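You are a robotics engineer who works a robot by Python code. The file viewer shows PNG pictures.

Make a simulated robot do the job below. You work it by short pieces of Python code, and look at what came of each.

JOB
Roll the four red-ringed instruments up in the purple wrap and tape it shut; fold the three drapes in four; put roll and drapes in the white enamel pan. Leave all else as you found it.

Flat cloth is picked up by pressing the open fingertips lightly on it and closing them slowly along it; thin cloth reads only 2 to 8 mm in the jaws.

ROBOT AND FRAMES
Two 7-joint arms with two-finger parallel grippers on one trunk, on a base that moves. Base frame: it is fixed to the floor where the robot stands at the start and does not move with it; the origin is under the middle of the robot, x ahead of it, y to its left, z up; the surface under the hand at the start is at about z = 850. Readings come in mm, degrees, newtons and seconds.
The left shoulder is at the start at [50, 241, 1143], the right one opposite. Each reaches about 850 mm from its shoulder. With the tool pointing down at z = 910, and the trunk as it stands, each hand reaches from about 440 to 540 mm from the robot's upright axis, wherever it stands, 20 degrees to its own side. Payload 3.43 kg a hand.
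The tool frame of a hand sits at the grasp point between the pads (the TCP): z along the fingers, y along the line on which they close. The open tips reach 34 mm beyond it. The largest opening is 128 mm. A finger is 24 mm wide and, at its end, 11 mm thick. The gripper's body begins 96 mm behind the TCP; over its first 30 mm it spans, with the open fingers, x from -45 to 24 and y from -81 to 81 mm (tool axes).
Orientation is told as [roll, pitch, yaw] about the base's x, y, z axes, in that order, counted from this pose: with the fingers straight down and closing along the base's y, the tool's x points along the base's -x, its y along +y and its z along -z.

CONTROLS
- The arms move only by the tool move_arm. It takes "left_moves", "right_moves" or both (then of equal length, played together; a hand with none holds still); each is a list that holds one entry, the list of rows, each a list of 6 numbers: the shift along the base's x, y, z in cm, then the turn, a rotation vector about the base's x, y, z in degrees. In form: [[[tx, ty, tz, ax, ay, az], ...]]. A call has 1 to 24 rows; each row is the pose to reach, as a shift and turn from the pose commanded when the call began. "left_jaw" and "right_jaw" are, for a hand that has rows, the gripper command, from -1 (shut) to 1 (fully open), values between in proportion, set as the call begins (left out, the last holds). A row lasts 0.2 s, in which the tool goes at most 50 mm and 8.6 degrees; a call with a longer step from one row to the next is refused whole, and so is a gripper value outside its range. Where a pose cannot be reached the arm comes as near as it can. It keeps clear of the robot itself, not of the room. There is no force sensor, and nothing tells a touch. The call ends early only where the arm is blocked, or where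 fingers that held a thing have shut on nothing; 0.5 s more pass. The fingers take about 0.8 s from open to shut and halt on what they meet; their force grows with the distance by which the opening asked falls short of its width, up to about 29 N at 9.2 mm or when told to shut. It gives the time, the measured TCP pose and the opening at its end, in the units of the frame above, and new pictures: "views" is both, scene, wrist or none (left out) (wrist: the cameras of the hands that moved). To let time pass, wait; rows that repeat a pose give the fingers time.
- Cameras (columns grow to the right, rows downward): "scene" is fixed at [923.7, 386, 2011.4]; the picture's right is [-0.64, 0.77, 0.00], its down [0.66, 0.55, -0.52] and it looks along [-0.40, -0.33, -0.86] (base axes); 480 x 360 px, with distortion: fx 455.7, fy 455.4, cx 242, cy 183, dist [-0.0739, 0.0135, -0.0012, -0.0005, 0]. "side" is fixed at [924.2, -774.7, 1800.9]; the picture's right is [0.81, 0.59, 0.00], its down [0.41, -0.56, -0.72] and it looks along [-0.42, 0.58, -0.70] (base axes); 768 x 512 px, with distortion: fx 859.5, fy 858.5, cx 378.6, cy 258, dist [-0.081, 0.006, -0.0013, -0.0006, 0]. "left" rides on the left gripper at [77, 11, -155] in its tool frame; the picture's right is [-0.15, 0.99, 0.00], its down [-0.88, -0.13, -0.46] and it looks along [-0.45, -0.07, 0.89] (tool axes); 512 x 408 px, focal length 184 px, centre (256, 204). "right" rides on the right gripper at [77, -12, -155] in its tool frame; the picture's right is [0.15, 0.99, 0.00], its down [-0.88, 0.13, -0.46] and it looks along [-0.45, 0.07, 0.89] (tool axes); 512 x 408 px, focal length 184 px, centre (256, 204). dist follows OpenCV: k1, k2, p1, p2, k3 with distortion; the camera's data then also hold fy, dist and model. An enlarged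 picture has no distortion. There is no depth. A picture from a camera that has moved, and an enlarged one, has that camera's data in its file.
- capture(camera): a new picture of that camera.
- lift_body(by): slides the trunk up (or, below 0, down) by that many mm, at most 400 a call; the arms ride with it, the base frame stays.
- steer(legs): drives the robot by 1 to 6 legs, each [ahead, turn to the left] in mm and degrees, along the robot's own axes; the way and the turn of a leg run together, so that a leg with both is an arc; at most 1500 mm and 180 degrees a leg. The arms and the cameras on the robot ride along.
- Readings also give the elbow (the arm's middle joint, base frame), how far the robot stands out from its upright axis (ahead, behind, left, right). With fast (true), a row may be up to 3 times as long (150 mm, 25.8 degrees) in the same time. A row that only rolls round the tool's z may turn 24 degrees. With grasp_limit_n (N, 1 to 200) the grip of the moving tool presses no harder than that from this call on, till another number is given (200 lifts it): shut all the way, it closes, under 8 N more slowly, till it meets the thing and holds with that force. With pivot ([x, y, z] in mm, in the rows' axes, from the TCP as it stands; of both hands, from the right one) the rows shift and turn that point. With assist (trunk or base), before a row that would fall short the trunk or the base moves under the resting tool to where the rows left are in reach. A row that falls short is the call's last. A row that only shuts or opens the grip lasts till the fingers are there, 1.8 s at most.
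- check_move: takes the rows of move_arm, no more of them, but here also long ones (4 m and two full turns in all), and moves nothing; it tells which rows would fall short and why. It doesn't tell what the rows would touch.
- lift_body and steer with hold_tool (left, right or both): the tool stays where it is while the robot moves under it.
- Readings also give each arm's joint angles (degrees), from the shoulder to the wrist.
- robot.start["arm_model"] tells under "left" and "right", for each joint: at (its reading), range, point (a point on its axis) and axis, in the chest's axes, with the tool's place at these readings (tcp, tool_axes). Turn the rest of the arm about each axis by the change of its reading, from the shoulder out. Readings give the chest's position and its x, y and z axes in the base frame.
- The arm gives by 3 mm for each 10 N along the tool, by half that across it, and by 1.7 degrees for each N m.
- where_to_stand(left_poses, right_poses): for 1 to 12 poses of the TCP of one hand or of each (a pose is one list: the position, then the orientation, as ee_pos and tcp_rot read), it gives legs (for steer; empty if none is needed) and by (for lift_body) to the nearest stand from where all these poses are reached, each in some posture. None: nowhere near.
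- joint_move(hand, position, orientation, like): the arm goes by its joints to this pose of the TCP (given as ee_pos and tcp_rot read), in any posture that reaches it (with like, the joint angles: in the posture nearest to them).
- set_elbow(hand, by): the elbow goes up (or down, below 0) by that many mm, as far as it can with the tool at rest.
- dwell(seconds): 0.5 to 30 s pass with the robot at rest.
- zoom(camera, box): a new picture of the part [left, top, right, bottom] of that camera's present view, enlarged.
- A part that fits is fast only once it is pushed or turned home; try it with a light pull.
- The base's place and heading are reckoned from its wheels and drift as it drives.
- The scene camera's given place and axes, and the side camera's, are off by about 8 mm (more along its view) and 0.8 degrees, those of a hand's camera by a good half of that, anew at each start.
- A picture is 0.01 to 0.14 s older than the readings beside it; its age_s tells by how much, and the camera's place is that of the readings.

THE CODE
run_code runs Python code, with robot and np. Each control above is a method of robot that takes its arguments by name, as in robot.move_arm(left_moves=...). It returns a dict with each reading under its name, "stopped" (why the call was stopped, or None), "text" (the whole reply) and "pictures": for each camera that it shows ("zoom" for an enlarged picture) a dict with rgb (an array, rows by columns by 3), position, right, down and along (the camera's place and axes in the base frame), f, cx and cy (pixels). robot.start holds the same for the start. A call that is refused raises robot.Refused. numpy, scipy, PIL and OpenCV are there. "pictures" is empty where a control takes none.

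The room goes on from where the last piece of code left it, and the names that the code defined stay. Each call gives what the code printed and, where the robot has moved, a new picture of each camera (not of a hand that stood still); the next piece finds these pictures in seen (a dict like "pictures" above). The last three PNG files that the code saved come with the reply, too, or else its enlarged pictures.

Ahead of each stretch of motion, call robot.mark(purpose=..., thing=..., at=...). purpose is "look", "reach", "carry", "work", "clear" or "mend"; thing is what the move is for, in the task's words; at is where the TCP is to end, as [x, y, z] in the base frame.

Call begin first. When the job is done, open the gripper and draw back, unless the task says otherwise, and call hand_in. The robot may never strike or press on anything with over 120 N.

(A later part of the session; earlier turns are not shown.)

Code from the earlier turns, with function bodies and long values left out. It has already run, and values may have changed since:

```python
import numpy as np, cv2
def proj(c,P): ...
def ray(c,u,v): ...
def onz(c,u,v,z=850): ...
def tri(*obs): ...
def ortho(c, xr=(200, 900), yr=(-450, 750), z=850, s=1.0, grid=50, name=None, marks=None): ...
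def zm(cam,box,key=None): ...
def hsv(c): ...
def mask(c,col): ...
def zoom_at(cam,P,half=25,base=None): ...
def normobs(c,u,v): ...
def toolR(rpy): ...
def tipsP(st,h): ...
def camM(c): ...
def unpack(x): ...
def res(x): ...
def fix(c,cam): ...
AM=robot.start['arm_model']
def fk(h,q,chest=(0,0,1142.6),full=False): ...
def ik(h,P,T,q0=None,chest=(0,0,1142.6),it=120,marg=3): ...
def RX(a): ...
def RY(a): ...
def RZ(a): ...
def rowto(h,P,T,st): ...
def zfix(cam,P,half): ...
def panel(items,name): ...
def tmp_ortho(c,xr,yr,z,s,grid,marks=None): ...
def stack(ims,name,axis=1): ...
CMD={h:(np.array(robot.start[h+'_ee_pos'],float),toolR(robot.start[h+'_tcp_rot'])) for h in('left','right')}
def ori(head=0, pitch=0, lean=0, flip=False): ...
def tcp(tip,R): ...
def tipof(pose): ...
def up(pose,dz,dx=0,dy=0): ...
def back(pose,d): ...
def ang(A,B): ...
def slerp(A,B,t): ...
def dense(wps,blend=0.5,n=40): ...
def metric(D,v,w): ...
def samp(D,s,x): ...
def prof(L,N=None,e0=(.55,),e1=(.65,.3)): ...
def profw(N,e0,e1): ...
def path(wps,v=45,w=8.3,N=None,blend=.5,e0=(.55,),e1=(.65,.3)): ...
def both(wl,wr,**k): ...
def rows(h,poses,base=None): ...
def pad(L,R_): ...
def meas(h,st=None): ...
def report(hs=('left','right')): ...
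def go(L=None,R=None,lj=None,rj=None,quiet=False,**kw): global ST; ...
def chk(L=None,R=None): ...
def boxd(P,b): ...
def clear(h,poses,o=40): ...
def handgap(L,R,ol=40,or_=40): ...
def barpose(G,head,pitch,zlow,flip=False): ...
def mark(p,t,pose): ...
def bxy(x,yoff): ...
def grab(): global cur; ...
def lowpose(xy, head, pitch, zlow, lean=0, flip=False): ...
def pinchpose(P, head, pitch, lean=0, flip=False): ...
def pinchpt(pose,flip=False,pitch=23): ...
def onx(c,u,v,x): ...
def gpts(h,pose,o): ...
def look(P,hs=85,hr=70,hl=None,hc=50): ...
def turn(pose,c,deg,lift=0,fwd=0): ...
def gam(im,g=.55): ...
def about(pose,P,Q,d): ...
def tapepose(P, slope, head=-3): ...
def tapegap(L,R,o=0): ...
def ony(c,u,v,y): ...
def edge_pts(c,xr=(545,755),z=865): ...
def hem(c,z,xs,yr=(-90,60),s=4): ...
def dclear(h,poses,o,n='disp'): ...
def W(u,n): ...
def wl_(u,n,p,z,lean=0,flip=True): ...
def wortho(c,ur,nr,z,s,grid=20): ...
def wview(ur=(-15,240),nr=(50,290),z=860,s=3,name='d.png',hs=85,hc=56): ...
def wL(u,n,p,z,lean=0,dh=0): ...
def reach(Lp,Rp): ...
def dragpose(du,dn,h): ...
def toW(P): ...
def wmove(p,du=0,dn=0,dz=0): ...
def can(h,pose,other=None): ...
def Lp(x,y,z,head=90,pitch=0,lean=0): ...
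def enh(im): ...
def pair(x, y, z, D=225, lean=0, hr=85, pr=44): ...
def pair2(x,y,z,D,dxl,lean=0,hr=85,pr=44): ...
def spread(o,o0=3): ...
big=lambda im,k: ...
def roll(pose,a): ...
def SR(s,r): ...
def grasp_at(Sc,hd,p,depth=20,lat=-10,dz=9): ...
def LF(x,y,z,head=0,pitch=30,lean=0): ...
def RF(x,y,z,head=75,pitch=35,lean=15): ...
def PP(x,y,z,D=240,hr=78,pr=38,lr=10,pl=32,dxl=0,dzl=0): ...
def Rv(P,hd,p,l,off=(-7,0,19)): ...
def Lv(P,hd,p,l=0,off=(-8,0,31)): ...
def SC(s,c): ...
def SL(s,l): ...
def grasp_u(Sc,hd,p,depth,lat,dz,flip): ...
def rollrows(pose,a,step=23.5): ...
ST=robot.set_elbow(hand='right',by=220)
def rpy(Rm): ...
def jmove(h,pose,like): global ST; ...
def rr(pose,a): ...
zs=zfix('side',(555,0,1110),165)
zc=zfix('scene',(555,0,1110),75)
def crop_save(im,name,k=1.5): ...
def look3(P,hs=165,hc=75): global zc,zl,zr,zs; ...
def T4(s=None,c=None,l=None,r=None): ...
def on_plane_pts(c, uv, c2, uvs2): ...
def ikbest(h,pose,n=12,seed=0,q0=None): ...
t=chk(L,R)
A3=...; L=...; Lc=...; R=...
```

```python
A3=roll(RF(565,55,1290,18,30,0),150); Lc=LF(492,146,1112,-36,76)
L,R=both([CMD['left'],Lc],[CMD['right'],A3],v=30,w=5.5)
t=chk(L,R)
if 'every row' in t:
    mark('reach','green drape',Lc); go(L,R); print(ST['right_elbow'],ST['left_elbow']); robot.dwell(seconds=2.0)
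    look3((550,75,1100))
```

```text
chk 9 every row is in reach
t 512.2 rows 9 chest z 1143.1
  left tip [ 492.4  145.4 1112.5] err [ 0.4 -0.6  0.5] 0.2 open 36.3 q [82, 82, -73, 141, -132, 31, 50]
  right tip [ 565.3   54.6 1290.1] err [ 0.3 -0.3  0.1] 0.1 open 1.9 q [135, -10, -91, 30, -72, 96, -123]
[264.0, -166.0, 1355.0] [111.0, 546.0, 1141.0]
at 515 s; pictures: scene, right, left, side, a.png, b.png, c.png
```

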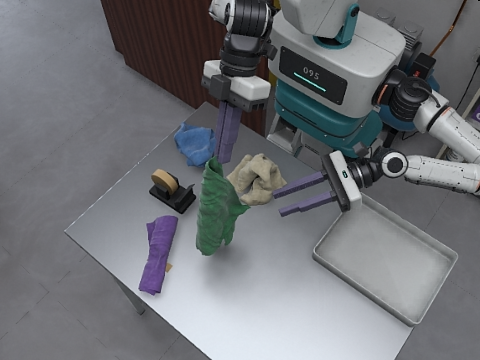

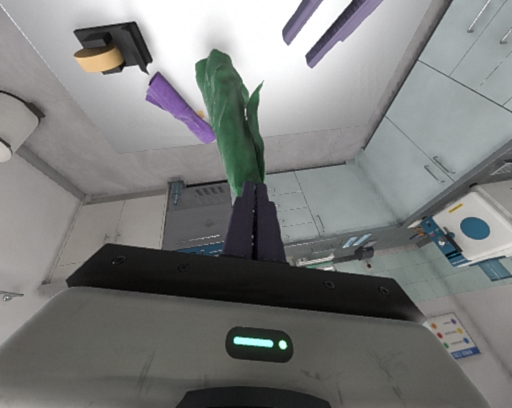

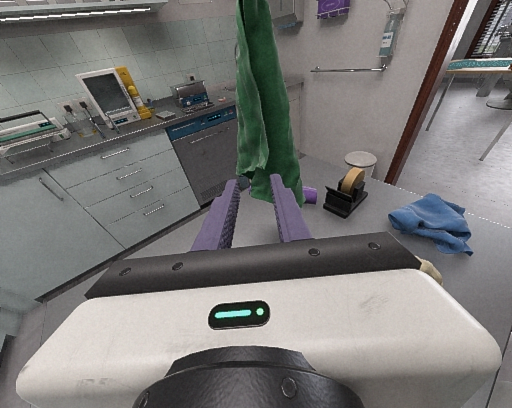

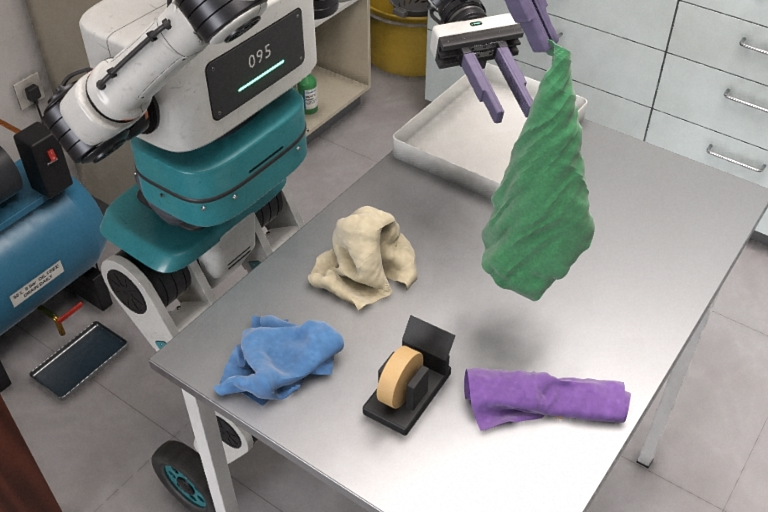

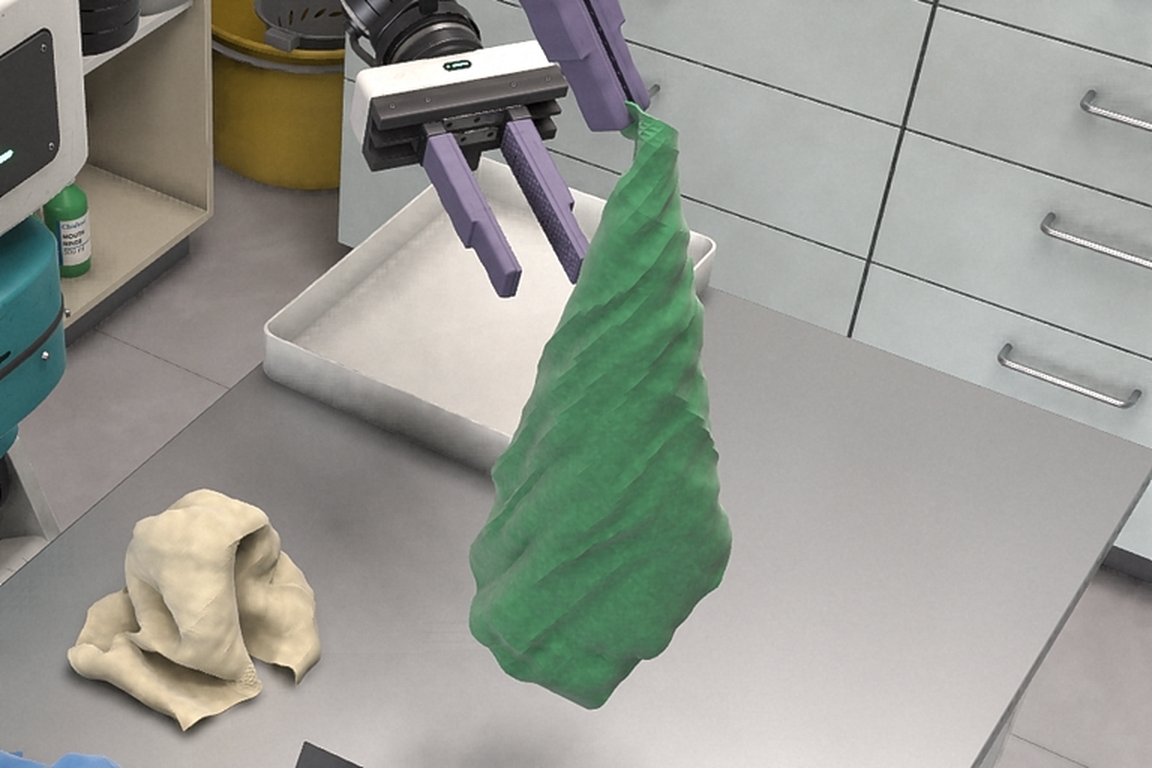

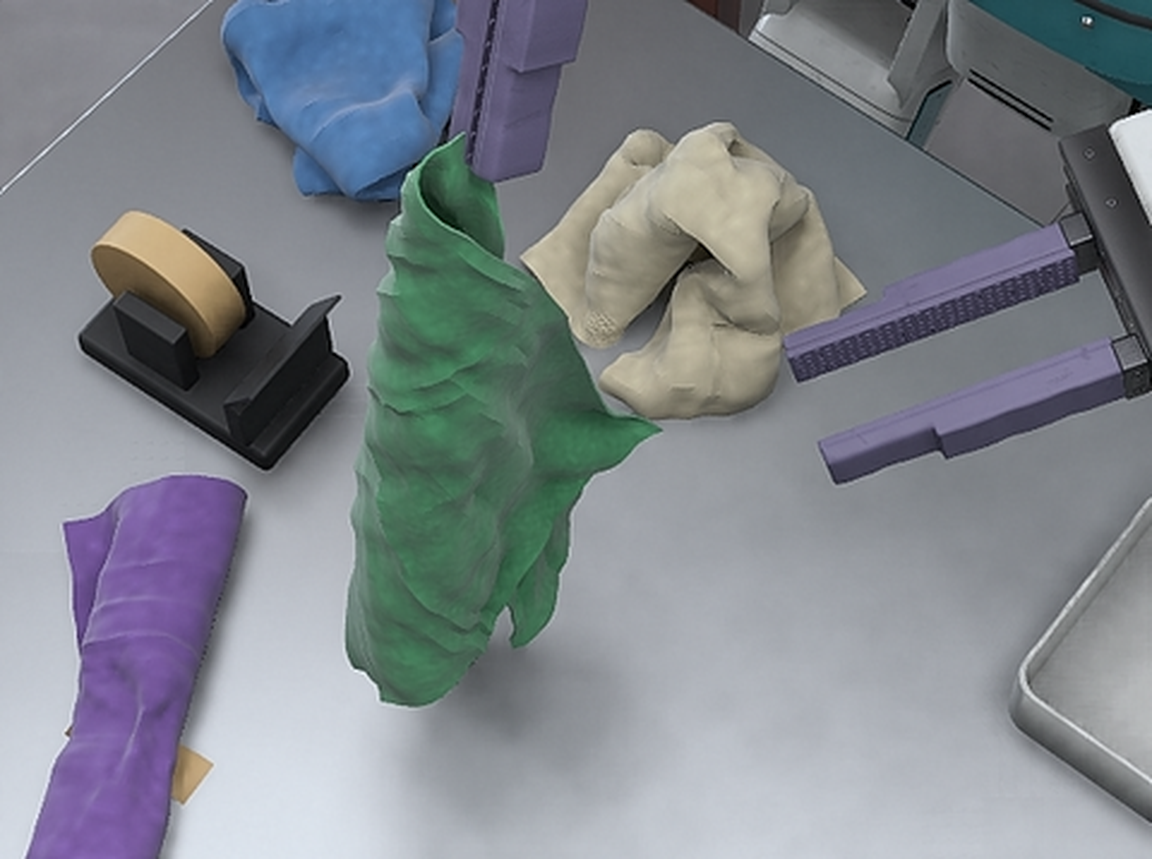

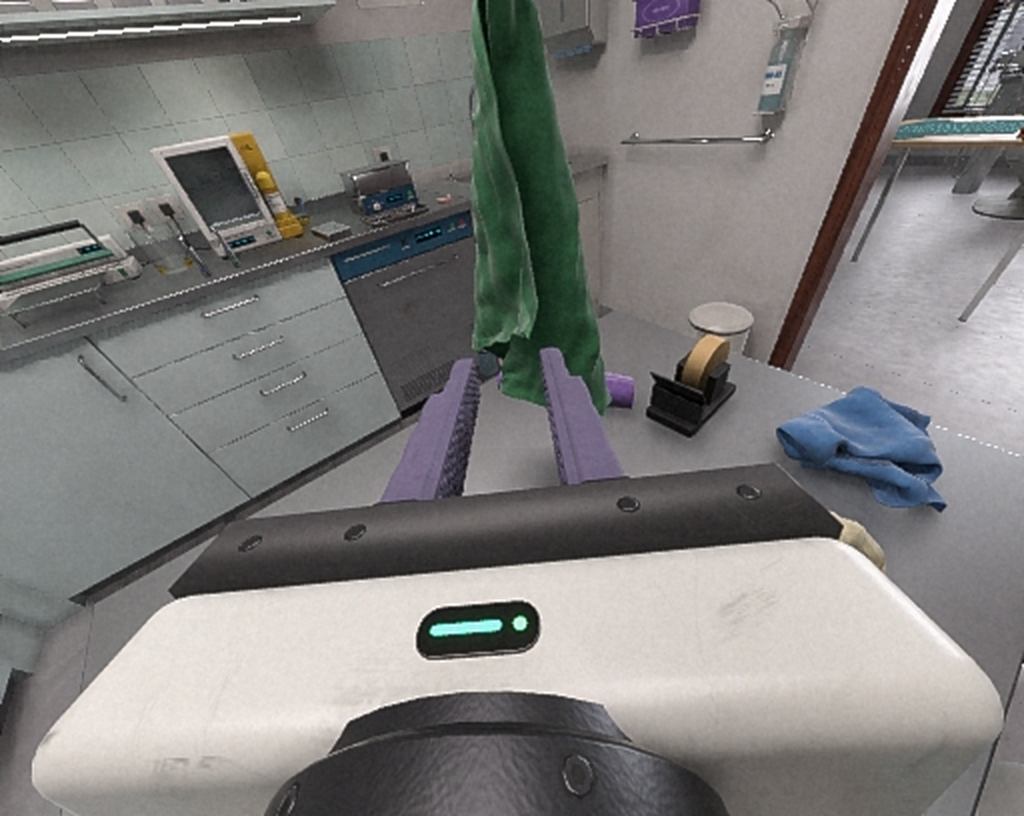

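```python
print(T4(None,(663,431),None,(263,80)))
print(T4(None,(663,431),(529,339),(263,80)))
zl2=zm('left',[215,120,305,200]); zr2=zm('right',[215,50,305,130])
grab(); zc2=zfix('scene',(550,75,1100),75)
d=np.abs(zc2['rgb'].astype(int)-zc['rgb']).sum(2); print((d>60).sum())
stack([big(zl2['rgb'],1.5) if False else zl2['rgb'],zr2['rgb']],'/tmp/a.png')
```

```text
(array([ 529.9,  102.5, 1100.8]), array([0.2, 0.2]))
(array([ 529.7,  102.4, 1099.4]), array([0.5, 0.7, 0.8]))
0
at 515 s; pictures: a.png
```

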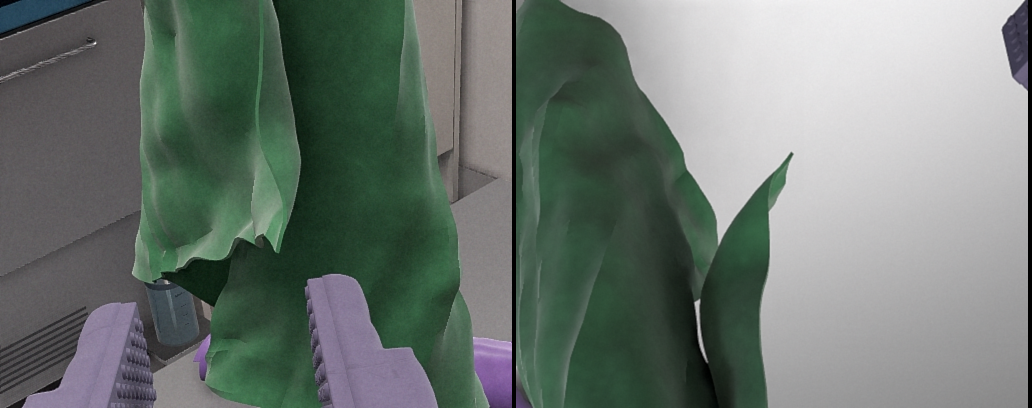

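```python
Sc=np.array([529.8,102.4,1100.]); G=grasp_at(Sc,-37,76,depth=25,lat=1,dz=5)
L=path([CMD['left'],back(G,36),G],v=22)
t=chk(L)
if 'every row' in t:
    mark('reach','green drape',G); go(L,lj=28)
    grab(); zl2=zm('left',[215,130,305,210]); zr2=zm('right',[215,40,315,140]); z2=zfix('scene',Sc,26)
    stack([zl2['rgb'],zr2['rgb'],z2['rgb']],'/tmp/a.png')
```

```text
chk 6 every row is in reach
t 516.2 rows 6 chest z 1143.1
  left tip [ 551.    88.3 1105.1] err [0.6 0.2 0.1] 0.2 open 29.2 q [80, 63, -73, 130, -140, 37, 53]
at 518 s; pictures: scene, left, side, a.png
```

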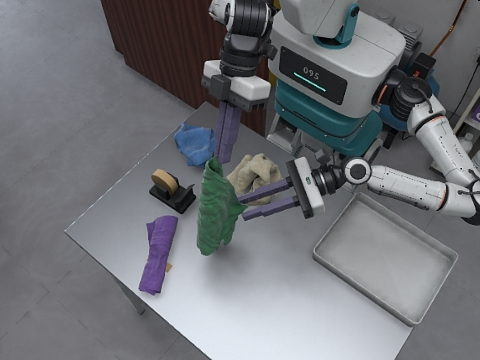

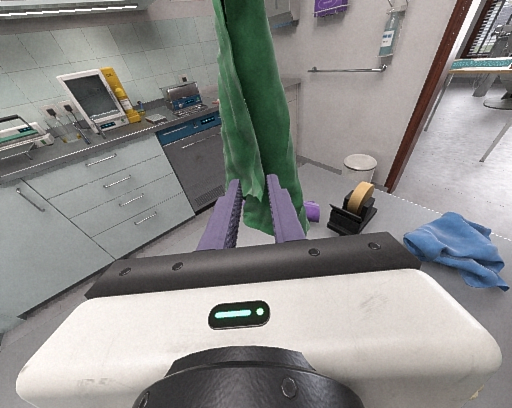

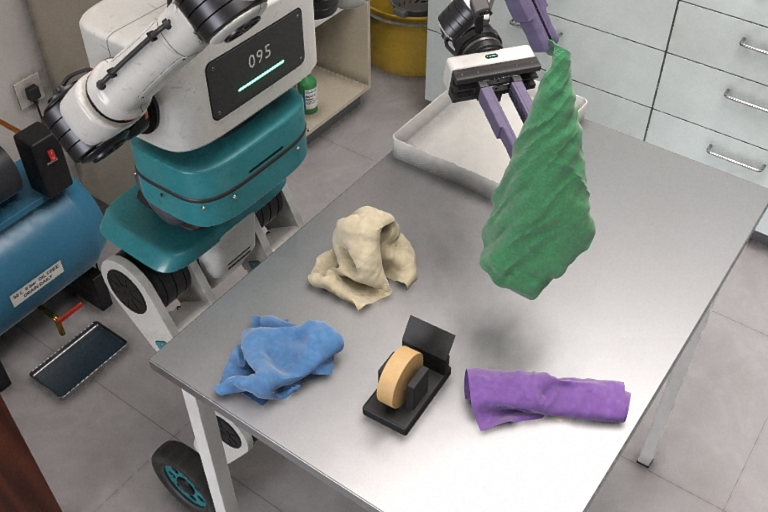

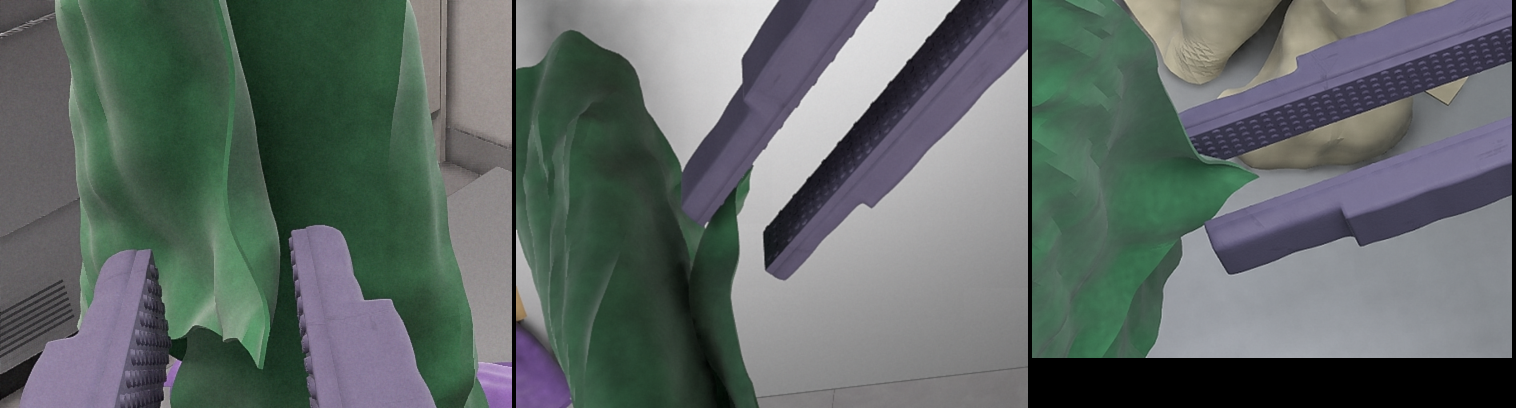

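```python
mark('work','green drape',CMD['left']); go(lj=0,grasp_limit_n=18)
def VR(P,hd,p,l=0,rl=0,off=(8,0,15)):
    Rm=ori(hd,p,l,False)@RZ(-rl); return (np.array(P,float)-Rm@np.array(off),Rm)
def VL(P,hd,p,l=0,rl=0,off=(-11,0,11)):
    Rm=ori(hd,p,l,True)@RZ(-rl); return (np.array(P,float)-Rm@np.array(off),Rm)
def qtrack(h,poses,step=1,q=None,show=True):
    q=np.array(ST[h+'_joint angles'] if q is None else q); out=[]
    for p in poses:
        q,e,a=ik(h,p[0],p[1],q); out.append((q,e,a,fk(h,q,full=True)[2][3]))
    if show:
        for q,e,a,el in out[::step]+[out[-1]]: print('  ',np.round(q).astype(int).tolist(),round(e,1),round(a,1),el.round().tolist())
    return out[-1][0]
for hd,p,rl in [(20,35,0),(30,35,-10),(10,35,0)]:
    wr=[CMD['right'],VR((500,-12,1230),hd,p,0,rl),VR((455,-12,1185),hd,p,0,rl),VR((650,-12,1010),hd,p,0,rl),VR((480,-12,875),hd,p,0,rl)]
    print(hd,p,rl); qtrack('right',path(wr),4)
```

```text
t 519.8 rows 1 chest z 1143.1
  left tip [ 550.7   88.3 1105. ] err [ 0.4  0.2 -0. ] 0.2 open 1.9 q [80, 63, -73, 130, -140, 37, 53]
20 35 0
   [135, -4, -91, 43, -72, 93, -122] 0.2 0.0 [269.0, -202.0, 1359.0]
   [133, 23, -90, 96, -78, 81, -123] 0.0 0.0 [266.0, -341.0, 1342.0]
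   [117, 20, -101, 90, -92, 67, -127] 0.0 0.0 [316.0, -328.0, 1276.0]
   [107, 21, -111, 103, -112, 57, -108] 0.0 0.0 [335.0, -335.0, 1224.0]
   [103, 21, -115, 116, -126, 61, -91] 0.0 0.0 [340.0, -336.0, 1202.0]
30 35 -10
   [134, -3, -90, 44, -72, 93, -121] 0.2 0.0 [270.0, -206.0, 1359.0]
   [130, 26, -88, 97, -76, 79, -124] 0.0 0.0 [269.0, -360.0, 1328.0]
   [115, 23, -98, 89, -89, 64, -131] 0.0 0.0 [318.0, -345.0, 1262.0]
   [105, 25, -108, 103, -110, 53, -112] 0.0 0.0 [330.0, -357.0, 1209.0]
   [100, 27, -112, 117, -125, 56, -95] 0.0 0.0 [332.0, -364.0, 1186.0]
10 35 0
   [135, -3, -91, 46, -73, 93, -120] 0.0 0.0 [269.0, -206.0, 1360.0]
   [133, 20, -95, 99, -82, 81, -109] 0.0 0.0 [270.0, -326.0, 1345.0]
   [116, 15, -106, 85, -95, 66, -116] 0.0 0.0 [327.0, -301.0, 1271.0]
   [109, 16, -116, 109, -117, 62, -86] 0.0 0.0 [340.0, -309.0, 1232.0]
   [107, 15, -118, 115, -123, 65, -78] 0.0 0.0 [344.0, -304.0, 1221.0]
at 520 s; pictures: scene, left, side
```

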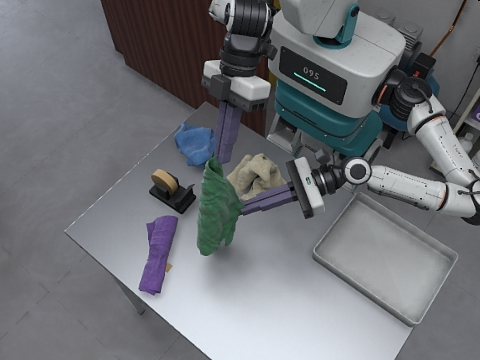

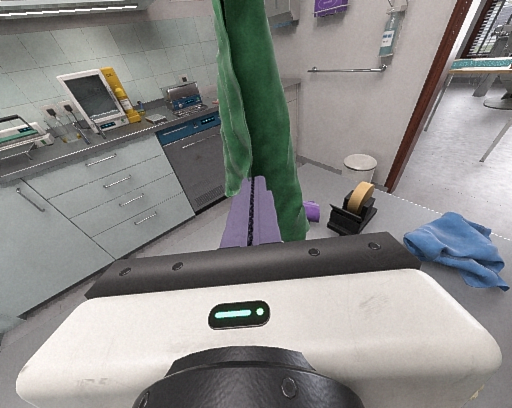

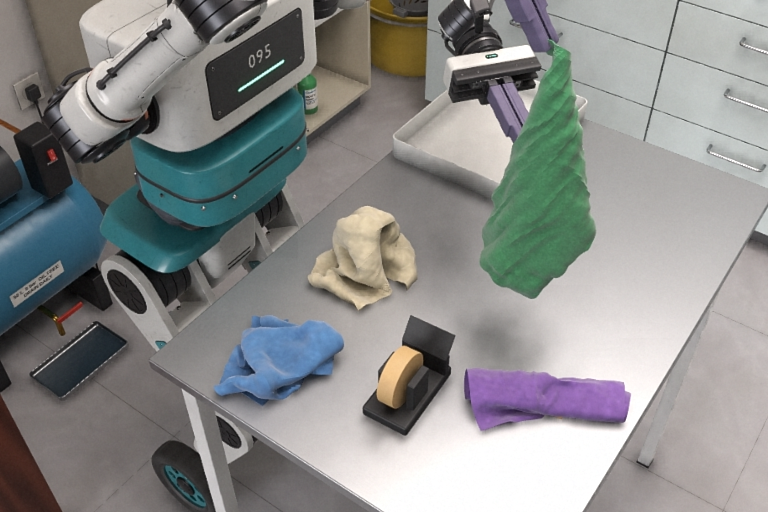

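```python
eR=lambda p:p[0]+p[1]@np.array([-12,0,15]); eL=lambda p:p[0]+p[1]@np.array([12,0,11])
R1=VR((500,-12,1225),48,25); L1=VL((500,226,1225),-62,30)
Rm_=VR((535,10,1285),30,28); Lm_=VL((515,180,1185),-48,52)
L,R=both([CMD['left'],Lm_,L1],[CMD['right'],Rm_,R1],v=28,w=6)
print([round(np.linalg.norm(eR(r)-eL(l))) for l,r in zip(L,R)], np.linalg.norm(eR(CMD['right'])-eL(CMD['left'])))
handgap(L,R,2,2); chk(L,R); qtrack('right',R,4); qtrack('left',L,4);
```

```text
[192, 182, 176, 172, 172, 175, 179, 183, 188, 196, 203, 207] 198.62545124112654
handgap (np.float64(119.1), 3, 'cam', 'body')
chk 12 every row is in reach
   [135, -9, -91, 33, -72, 95, -125] 0.1 0.0 [266.0, -175.0, 1356.0]
   [133, 0, -88, 45, -71, 94, -144] 0.1 0.1 [276.0, -223.0, 1355.0]
   [129, 10, -85, 60, -70, 93, -161] 0.0 0.0 [288.0, -277.0, 1339.0]
   [125, 17, -83, 71, -68, 91, -167] 0.1 0.0 [296.0, -314.0, 1318.0]
   [85, 65, -74, 129, -129, 37, 46] 0.0 0.0 [200.0, 513.0, 1135.0]
   [105, 63, -74, 110, -77, 60, 5] 0.0 0.0 [199.0, 510.0, 1188.0]
   [114, 52, -73, 87, -66, 88, -12] 0.0 0.0 [234.0, 475.0, 1231.0]
   [118, 46, -74, 76, -65, 101, -19] 0.2 0.0 [250.0, 451.0, 1254.0]
at 520 s; pictures: scene, side
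```

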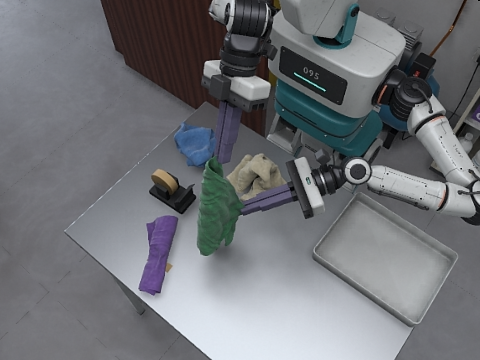

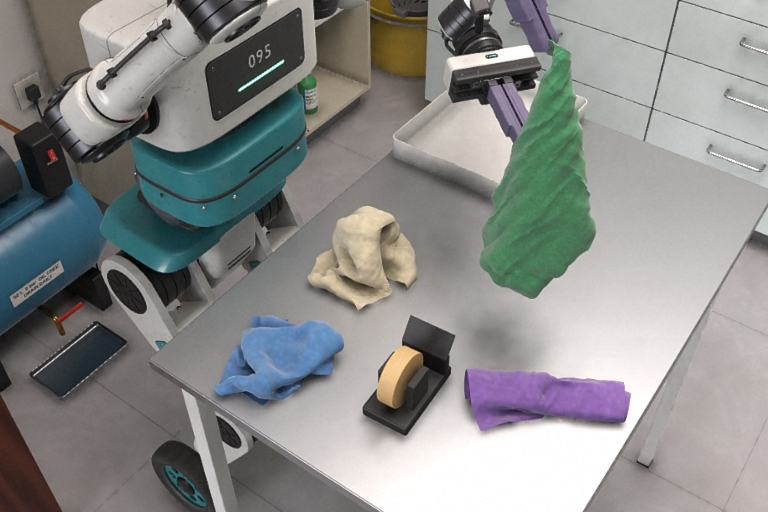

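```python
R1=VR((500,-12,1225),42,30); L1=VL((500,225,1225),-62,36)
L,R=both([CMD['left'],Lm_,L1],[CMD['right'],Rm_,R1],v=26,w=6)
print([round(np.linalg.norm(eR(r)-eL(l))) for l,r in zip(L,R)])
if 'every row' in chk(L,R):
    mark('work','green drape',L1); go(L,R); robot.dwell(seconds=1.5); look3((500,105,1060),175,85)
```

```text
[192, 182, 176, 172, 172, 176, 181, 187, 196, 204, 209]
chk 11 every row is in reach
t 522.5 rows 11 chest z 1143.0
  left tip [ 510.5  204.6 1212.8] err [ 0.1 -0.6 -0.1] 0.2 open 1.9 q [114, 50, -71, 80, -64, 96, -19]
  right tip [ 5.1220e+02 -8.0000e-01  1.2126e+03] err [0.1 0.1 0.1] 0.4 open 1.9 q [125, 21, -83, 79, -71, 86, -158]
at 525 s; pictures: scene, right, left, side, a.png, b.png, c.png
```

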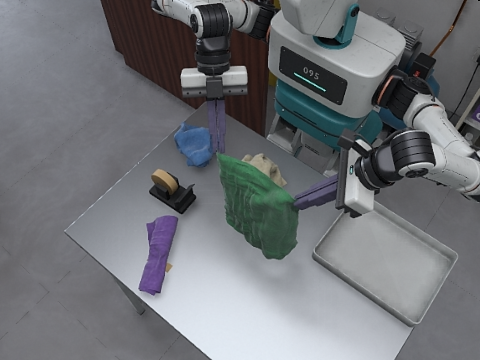

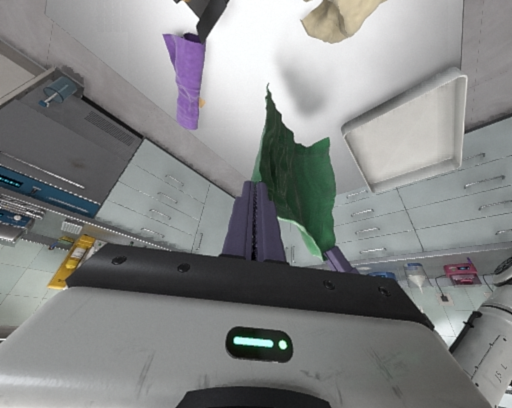

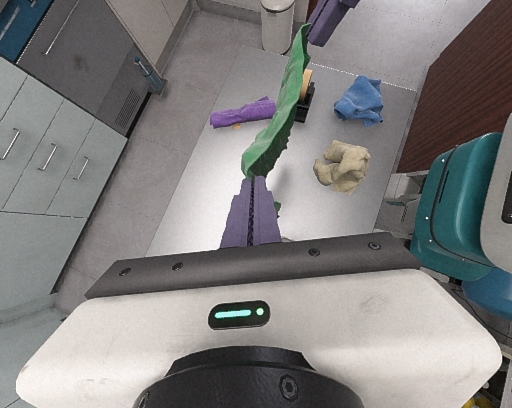

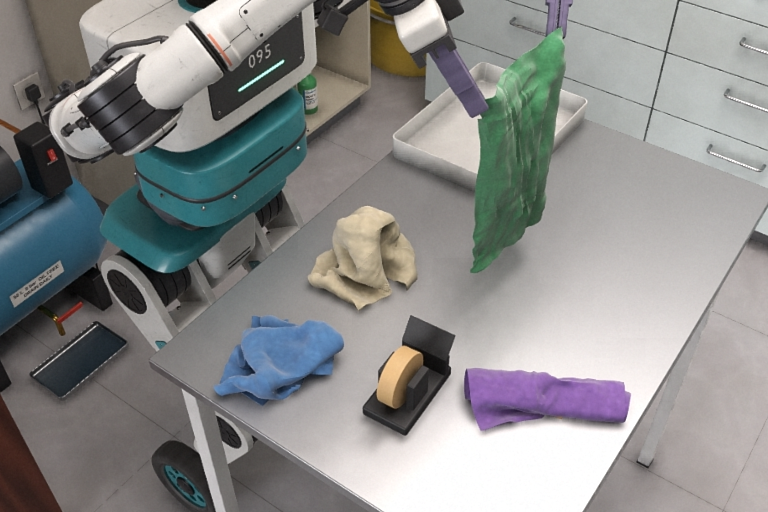

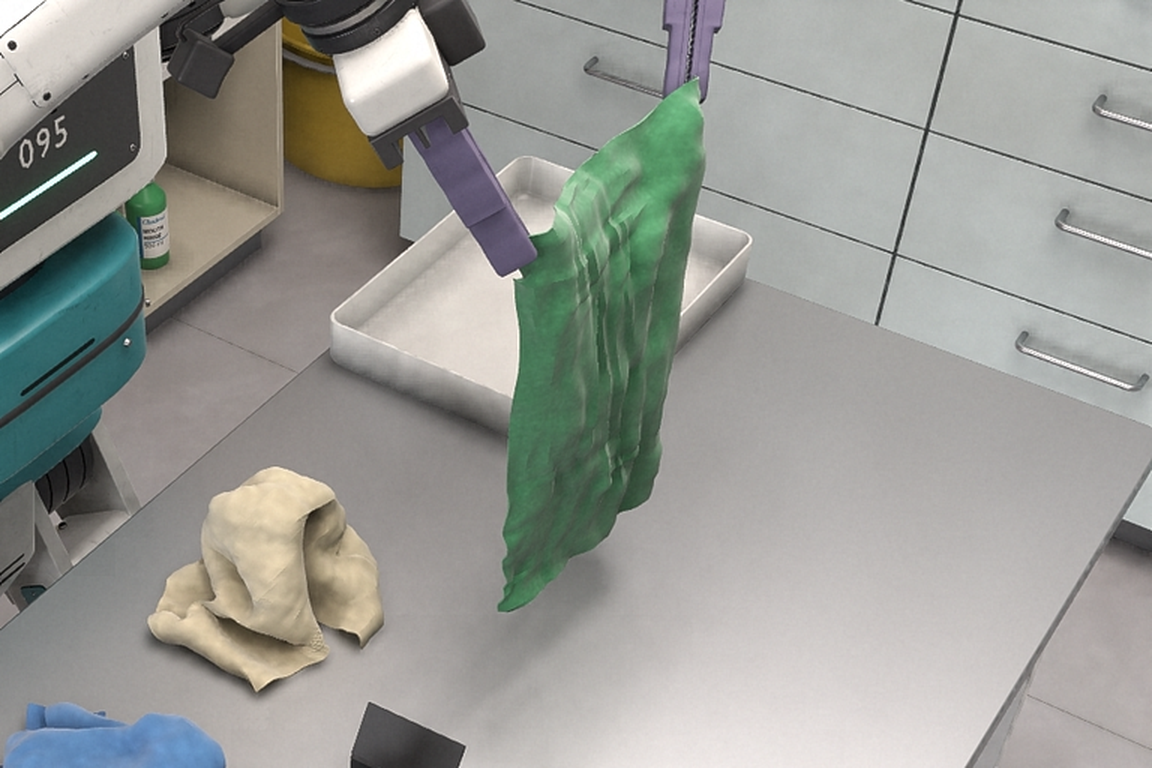

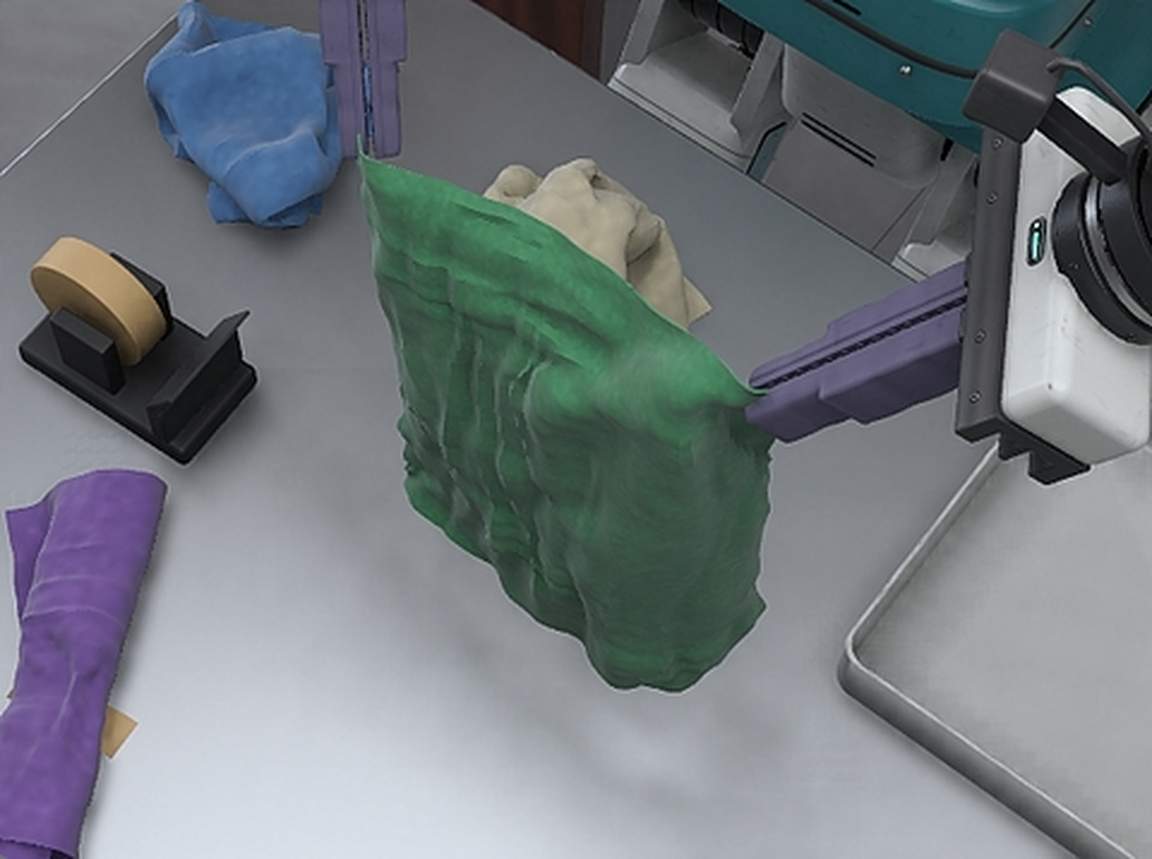

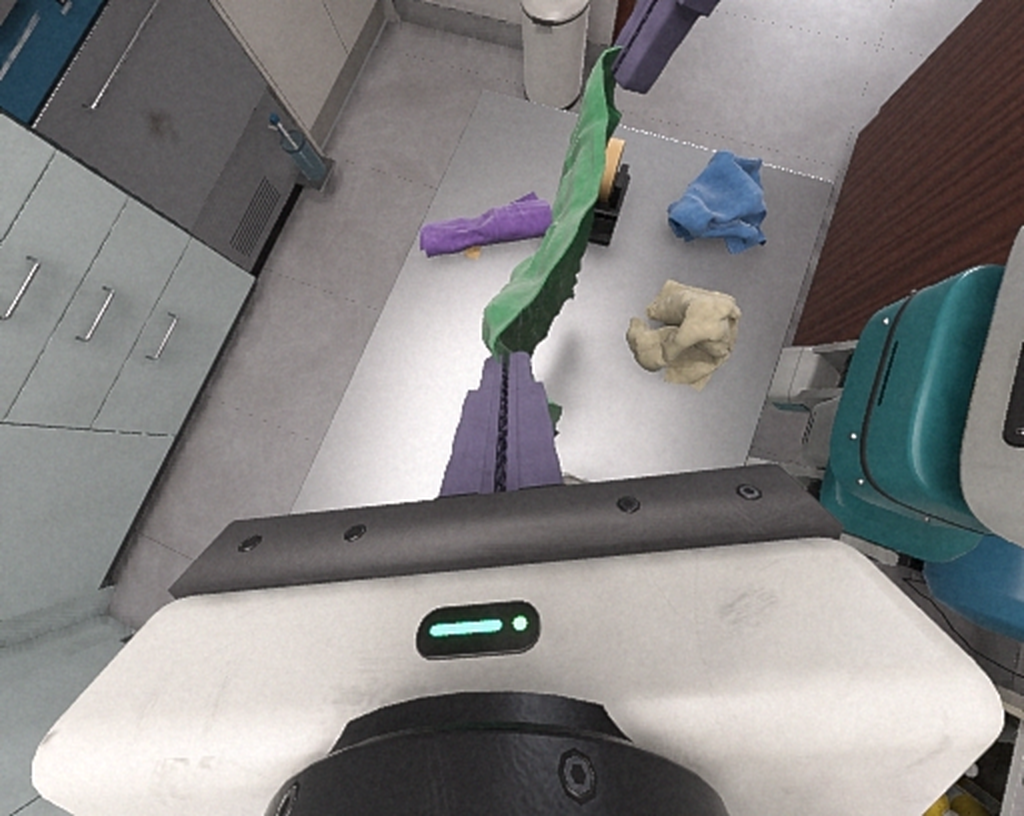

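```python
print('BR',T4((497,610),None,None,(268,83)))
print('BL',T4(None,(765,605),None,(329,137)))
# top edge: match scene to left camera / side
sc=np.array([(360,135),(364,155),(420,175),(470,192),(520,208),(570,238),(620,275),(660,315),(700,350),(735,380),(760,395)])/2.4
sd=np.array([(530,237),(553,231),(555,205),(575,172),(605,145),(640,122),(665,100),(695,79),(699,85)])/1.5
pts=[on_plane_pts(zc,tuple(p),zs,sd) for p in sc]
for p in pts: print(p)
P=np.array([p[0] for p in pts]); print(np.linalg.norm(np.diff(P,axis=0),axis=1).sum(), eR(CMD['right']),eL(CMD['left']))
zr2=zm('right',[235,70,355,270]); stack([zr2['rgb']],'/tmp/a.png')
```

```text
BR (array([515.6,  11.7, 922.5]), array([1.1, 1.1]))
BL (array([465.7, 203.4, 932.1]), array([2.7, 2.7]))
(array([ 527.7,    7.4, 1244.5]), np.float64(0.0), array([370., 137.]))
(array([ 525.6,    6.7, 1227.1]), np.float64(0.0), array([365., 155.]))
(array([ 510.2,   23.7, 1210.1]), np.float64(0.0), array([358., 157.]))
(array([ 507.1,   48.6, 1216.8]), np.float64(0.0), array([370., 136.]))
(array([ 504.5,   72.8, 1224. ]), np.float64(0.4), array([383., 115.]))
(array([ 493.4,   91.3, 1205.9]), np.float64(0.0), array([380., 120.]))
(array([ 465.7,  100.1, 1150.5]), np.float64(0.0), array([353., 158.]))
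(array([ 468.7,  124.8, 1145.5]), np.float64(0.0), array([369., 152.]))
(array([ 519.4,  174.1, 1237. ]), np.float64(0.0), array([454.,  59.]))
(array([ 520.5,  192. , 1234.3]), np.float64(0.0), array([464.,  54.]))
(array([ 516.7,  202. , 1228.1]), np.float64(0.0), array([464.,  54.]))
359.68900073130607 [ 5.12871646e+02 -4.10317929e-01  1.23500000e+03] [ 508.73564087  208.57064902 1238.5190608 ]
at 525 s; pictures: a.png
```

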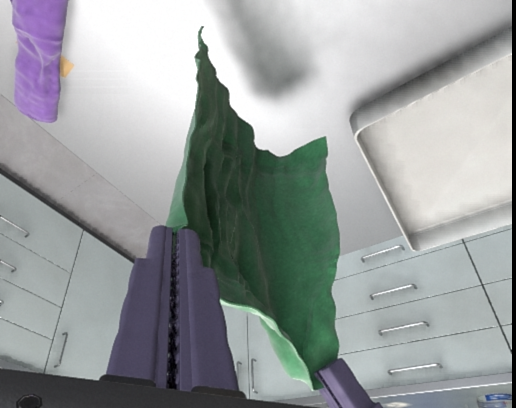

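```python
def PV(x,z,yr=-16,yl=231,hr=42,pr=30,hl=-66,pl=36,dxl=0,dxr=0): return VL((x+dxl,yl,z),hl,pl),VR((x+dxr,yr,z),hr,pr)
seq=[PV(432,1176,dxl=6),PV(470,1146,dxl=6),PV(560,1082,dxl=4,hr=46),PV(650,1005,hr=52,pr=34,pl=38)]
L,R=both([CMD['left']]+[s[0] for s in seq],[CMD['right']]+[s[1] for s in seq],v=22,w=6,blend=.45)
print([round(np.linalg.norm(eR(r)-eL(l))) for l,r in zip(L,R)])
qtrack('right',R,5); qtrack('left',L,5)
t=chk(L,R); clear('right',R,2); clear('left',L,2)
```

```text
[210, 213, 215, 218, 218, 218, 218, 218, 218, 218, 218, 218, 218, 217, 217, 217, 217, 217]
   [125, 22, -83, 83, -71, 86, -155] 0.3 0.0 [289.0, -341.0, 1314.0]
   [121, 28, -85, 99, -76, 78, -147] 0.0 0.0 [291.0, -371.0, 1289.0]
   [111, 25, -89, 87, -81, 72, -162] 0.0 0.0 [320.0, -355.0, 1246.0]
   [105, 30, -96, 75, -83, 57, -169] 87.4 16.6 [319.0, -380.0, 1211.0]
   [109, 29, -108, 74, -79, 50, -169] 91.9 18.1 [318.0, -373.0, 1228.0]
   [114, 52, -70, 83, -63, 95, -19] 0.2 0.0 [236.0, 474.0, 1231.0]
   [106, 61, -71, 95, -62, 88, -22] 0.0 0.0 [210.0, 502.0, 1194.0]
   [98, 53, -75, 81, -67, 82, -34] 0.0 0.0 [251.0, 476.0, 1178.0]
   [92, 42, -77, 61, -69, 77, -48] 0.0 0.0 [293.0, 434.0, 1154.0]
   [90, 39, -77, 56, -68, 77, -51] 0.1 0.0 [303.0, 422.0, 1149.0]
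chk 18 right hand would fall short: row 15, 16, 17, 18 (row 15: joint 7 at its end (1 is at the shoulder); short by 21.0 mm and 1.0 degrees; another posture of the arm reaches the last pose; with assist the robot looks for a place from which the rows are in reach)
right clear {}
left clear {}
at 525 s; pictures: scene, side
```

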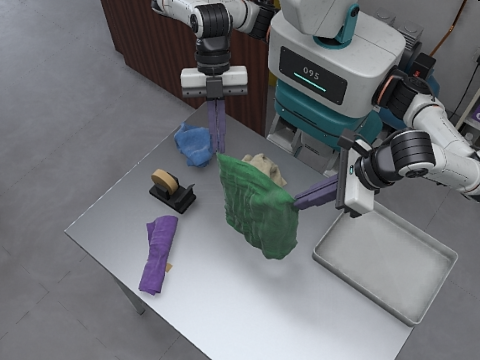

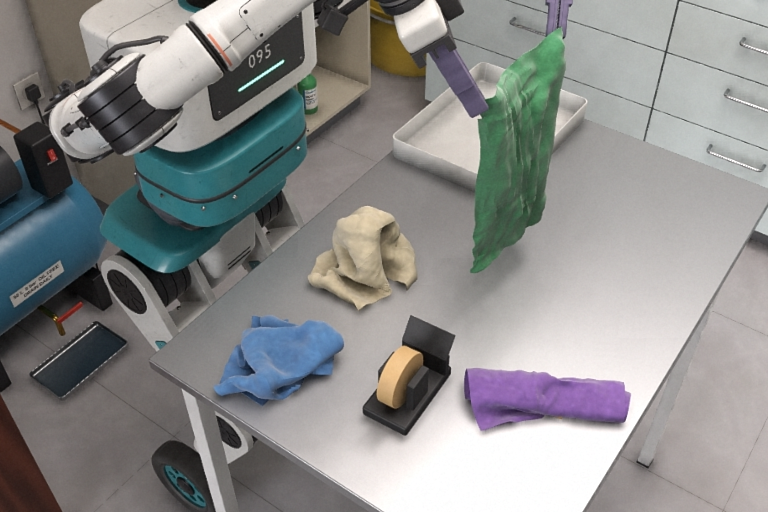

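```python
seq=[PV(432,1176,dxl=6),PV(470,1146,dxl=6,hr=40),PV(560,1082,dxl=4,hr=34),PV(650,1005,hr=28,pr=32,pl=38,hl=-60,yr=-14,yl=229)]
L,R=both([CMD['left']]+[s[0] for s in seq],[CMD['right']]+[s[1] for s in seq],v=22,w=6,blend=.45)
print([round(np.linalg.norm(eR(r)-eL(l))) for l,r in zip(L,R)])
qtrack('right',R,6)
if 'every row' in chk(L,R):
    mark('work','green drape',seq[-1][0]); go(L,R); look3((560,105,900),130,70)
```

```text
[210, 213, 215, 218, 219, 219, 219, 219, 220, 220, 220, 220, 220, 220, 220, 220, 219, 219]
   [125, 22, -83, 83, -71, 86, -155] 0.3 0.0 [289.0, -341.0, 1314.0]
   [120, 27, -87, 98, -78, 77, -145] 0.0 0.0 [296.0, -366.0, 1285.0]
   [111, 21, -94, 83, -87, 69, -148] 0.0 0.0 [328.0, -335.0, 1245.0]
   [104, 15, -98, 70, -91, 62, -150] 0.1 0.0 [346.0, -304.0, 1212.0]
chk 18 every row is in reach
t 528.9 rows 18 chest z 1143.3
  left tip [661.9 209.3 993.6] err [ 0.5  0.  -0. ] 0.3 open 1.9 q [90, 42, -77, 62, -72, 73, -42]
  right tip [664.5  -6.2 993.3] err [-0.3 -0.2  0.2] 0.3 open 1.9 q [104, 15, -97, 70, -91, 62, -151]
at 529 s; pictures: scene, right, left, side, a.png, b.png, c.png
```

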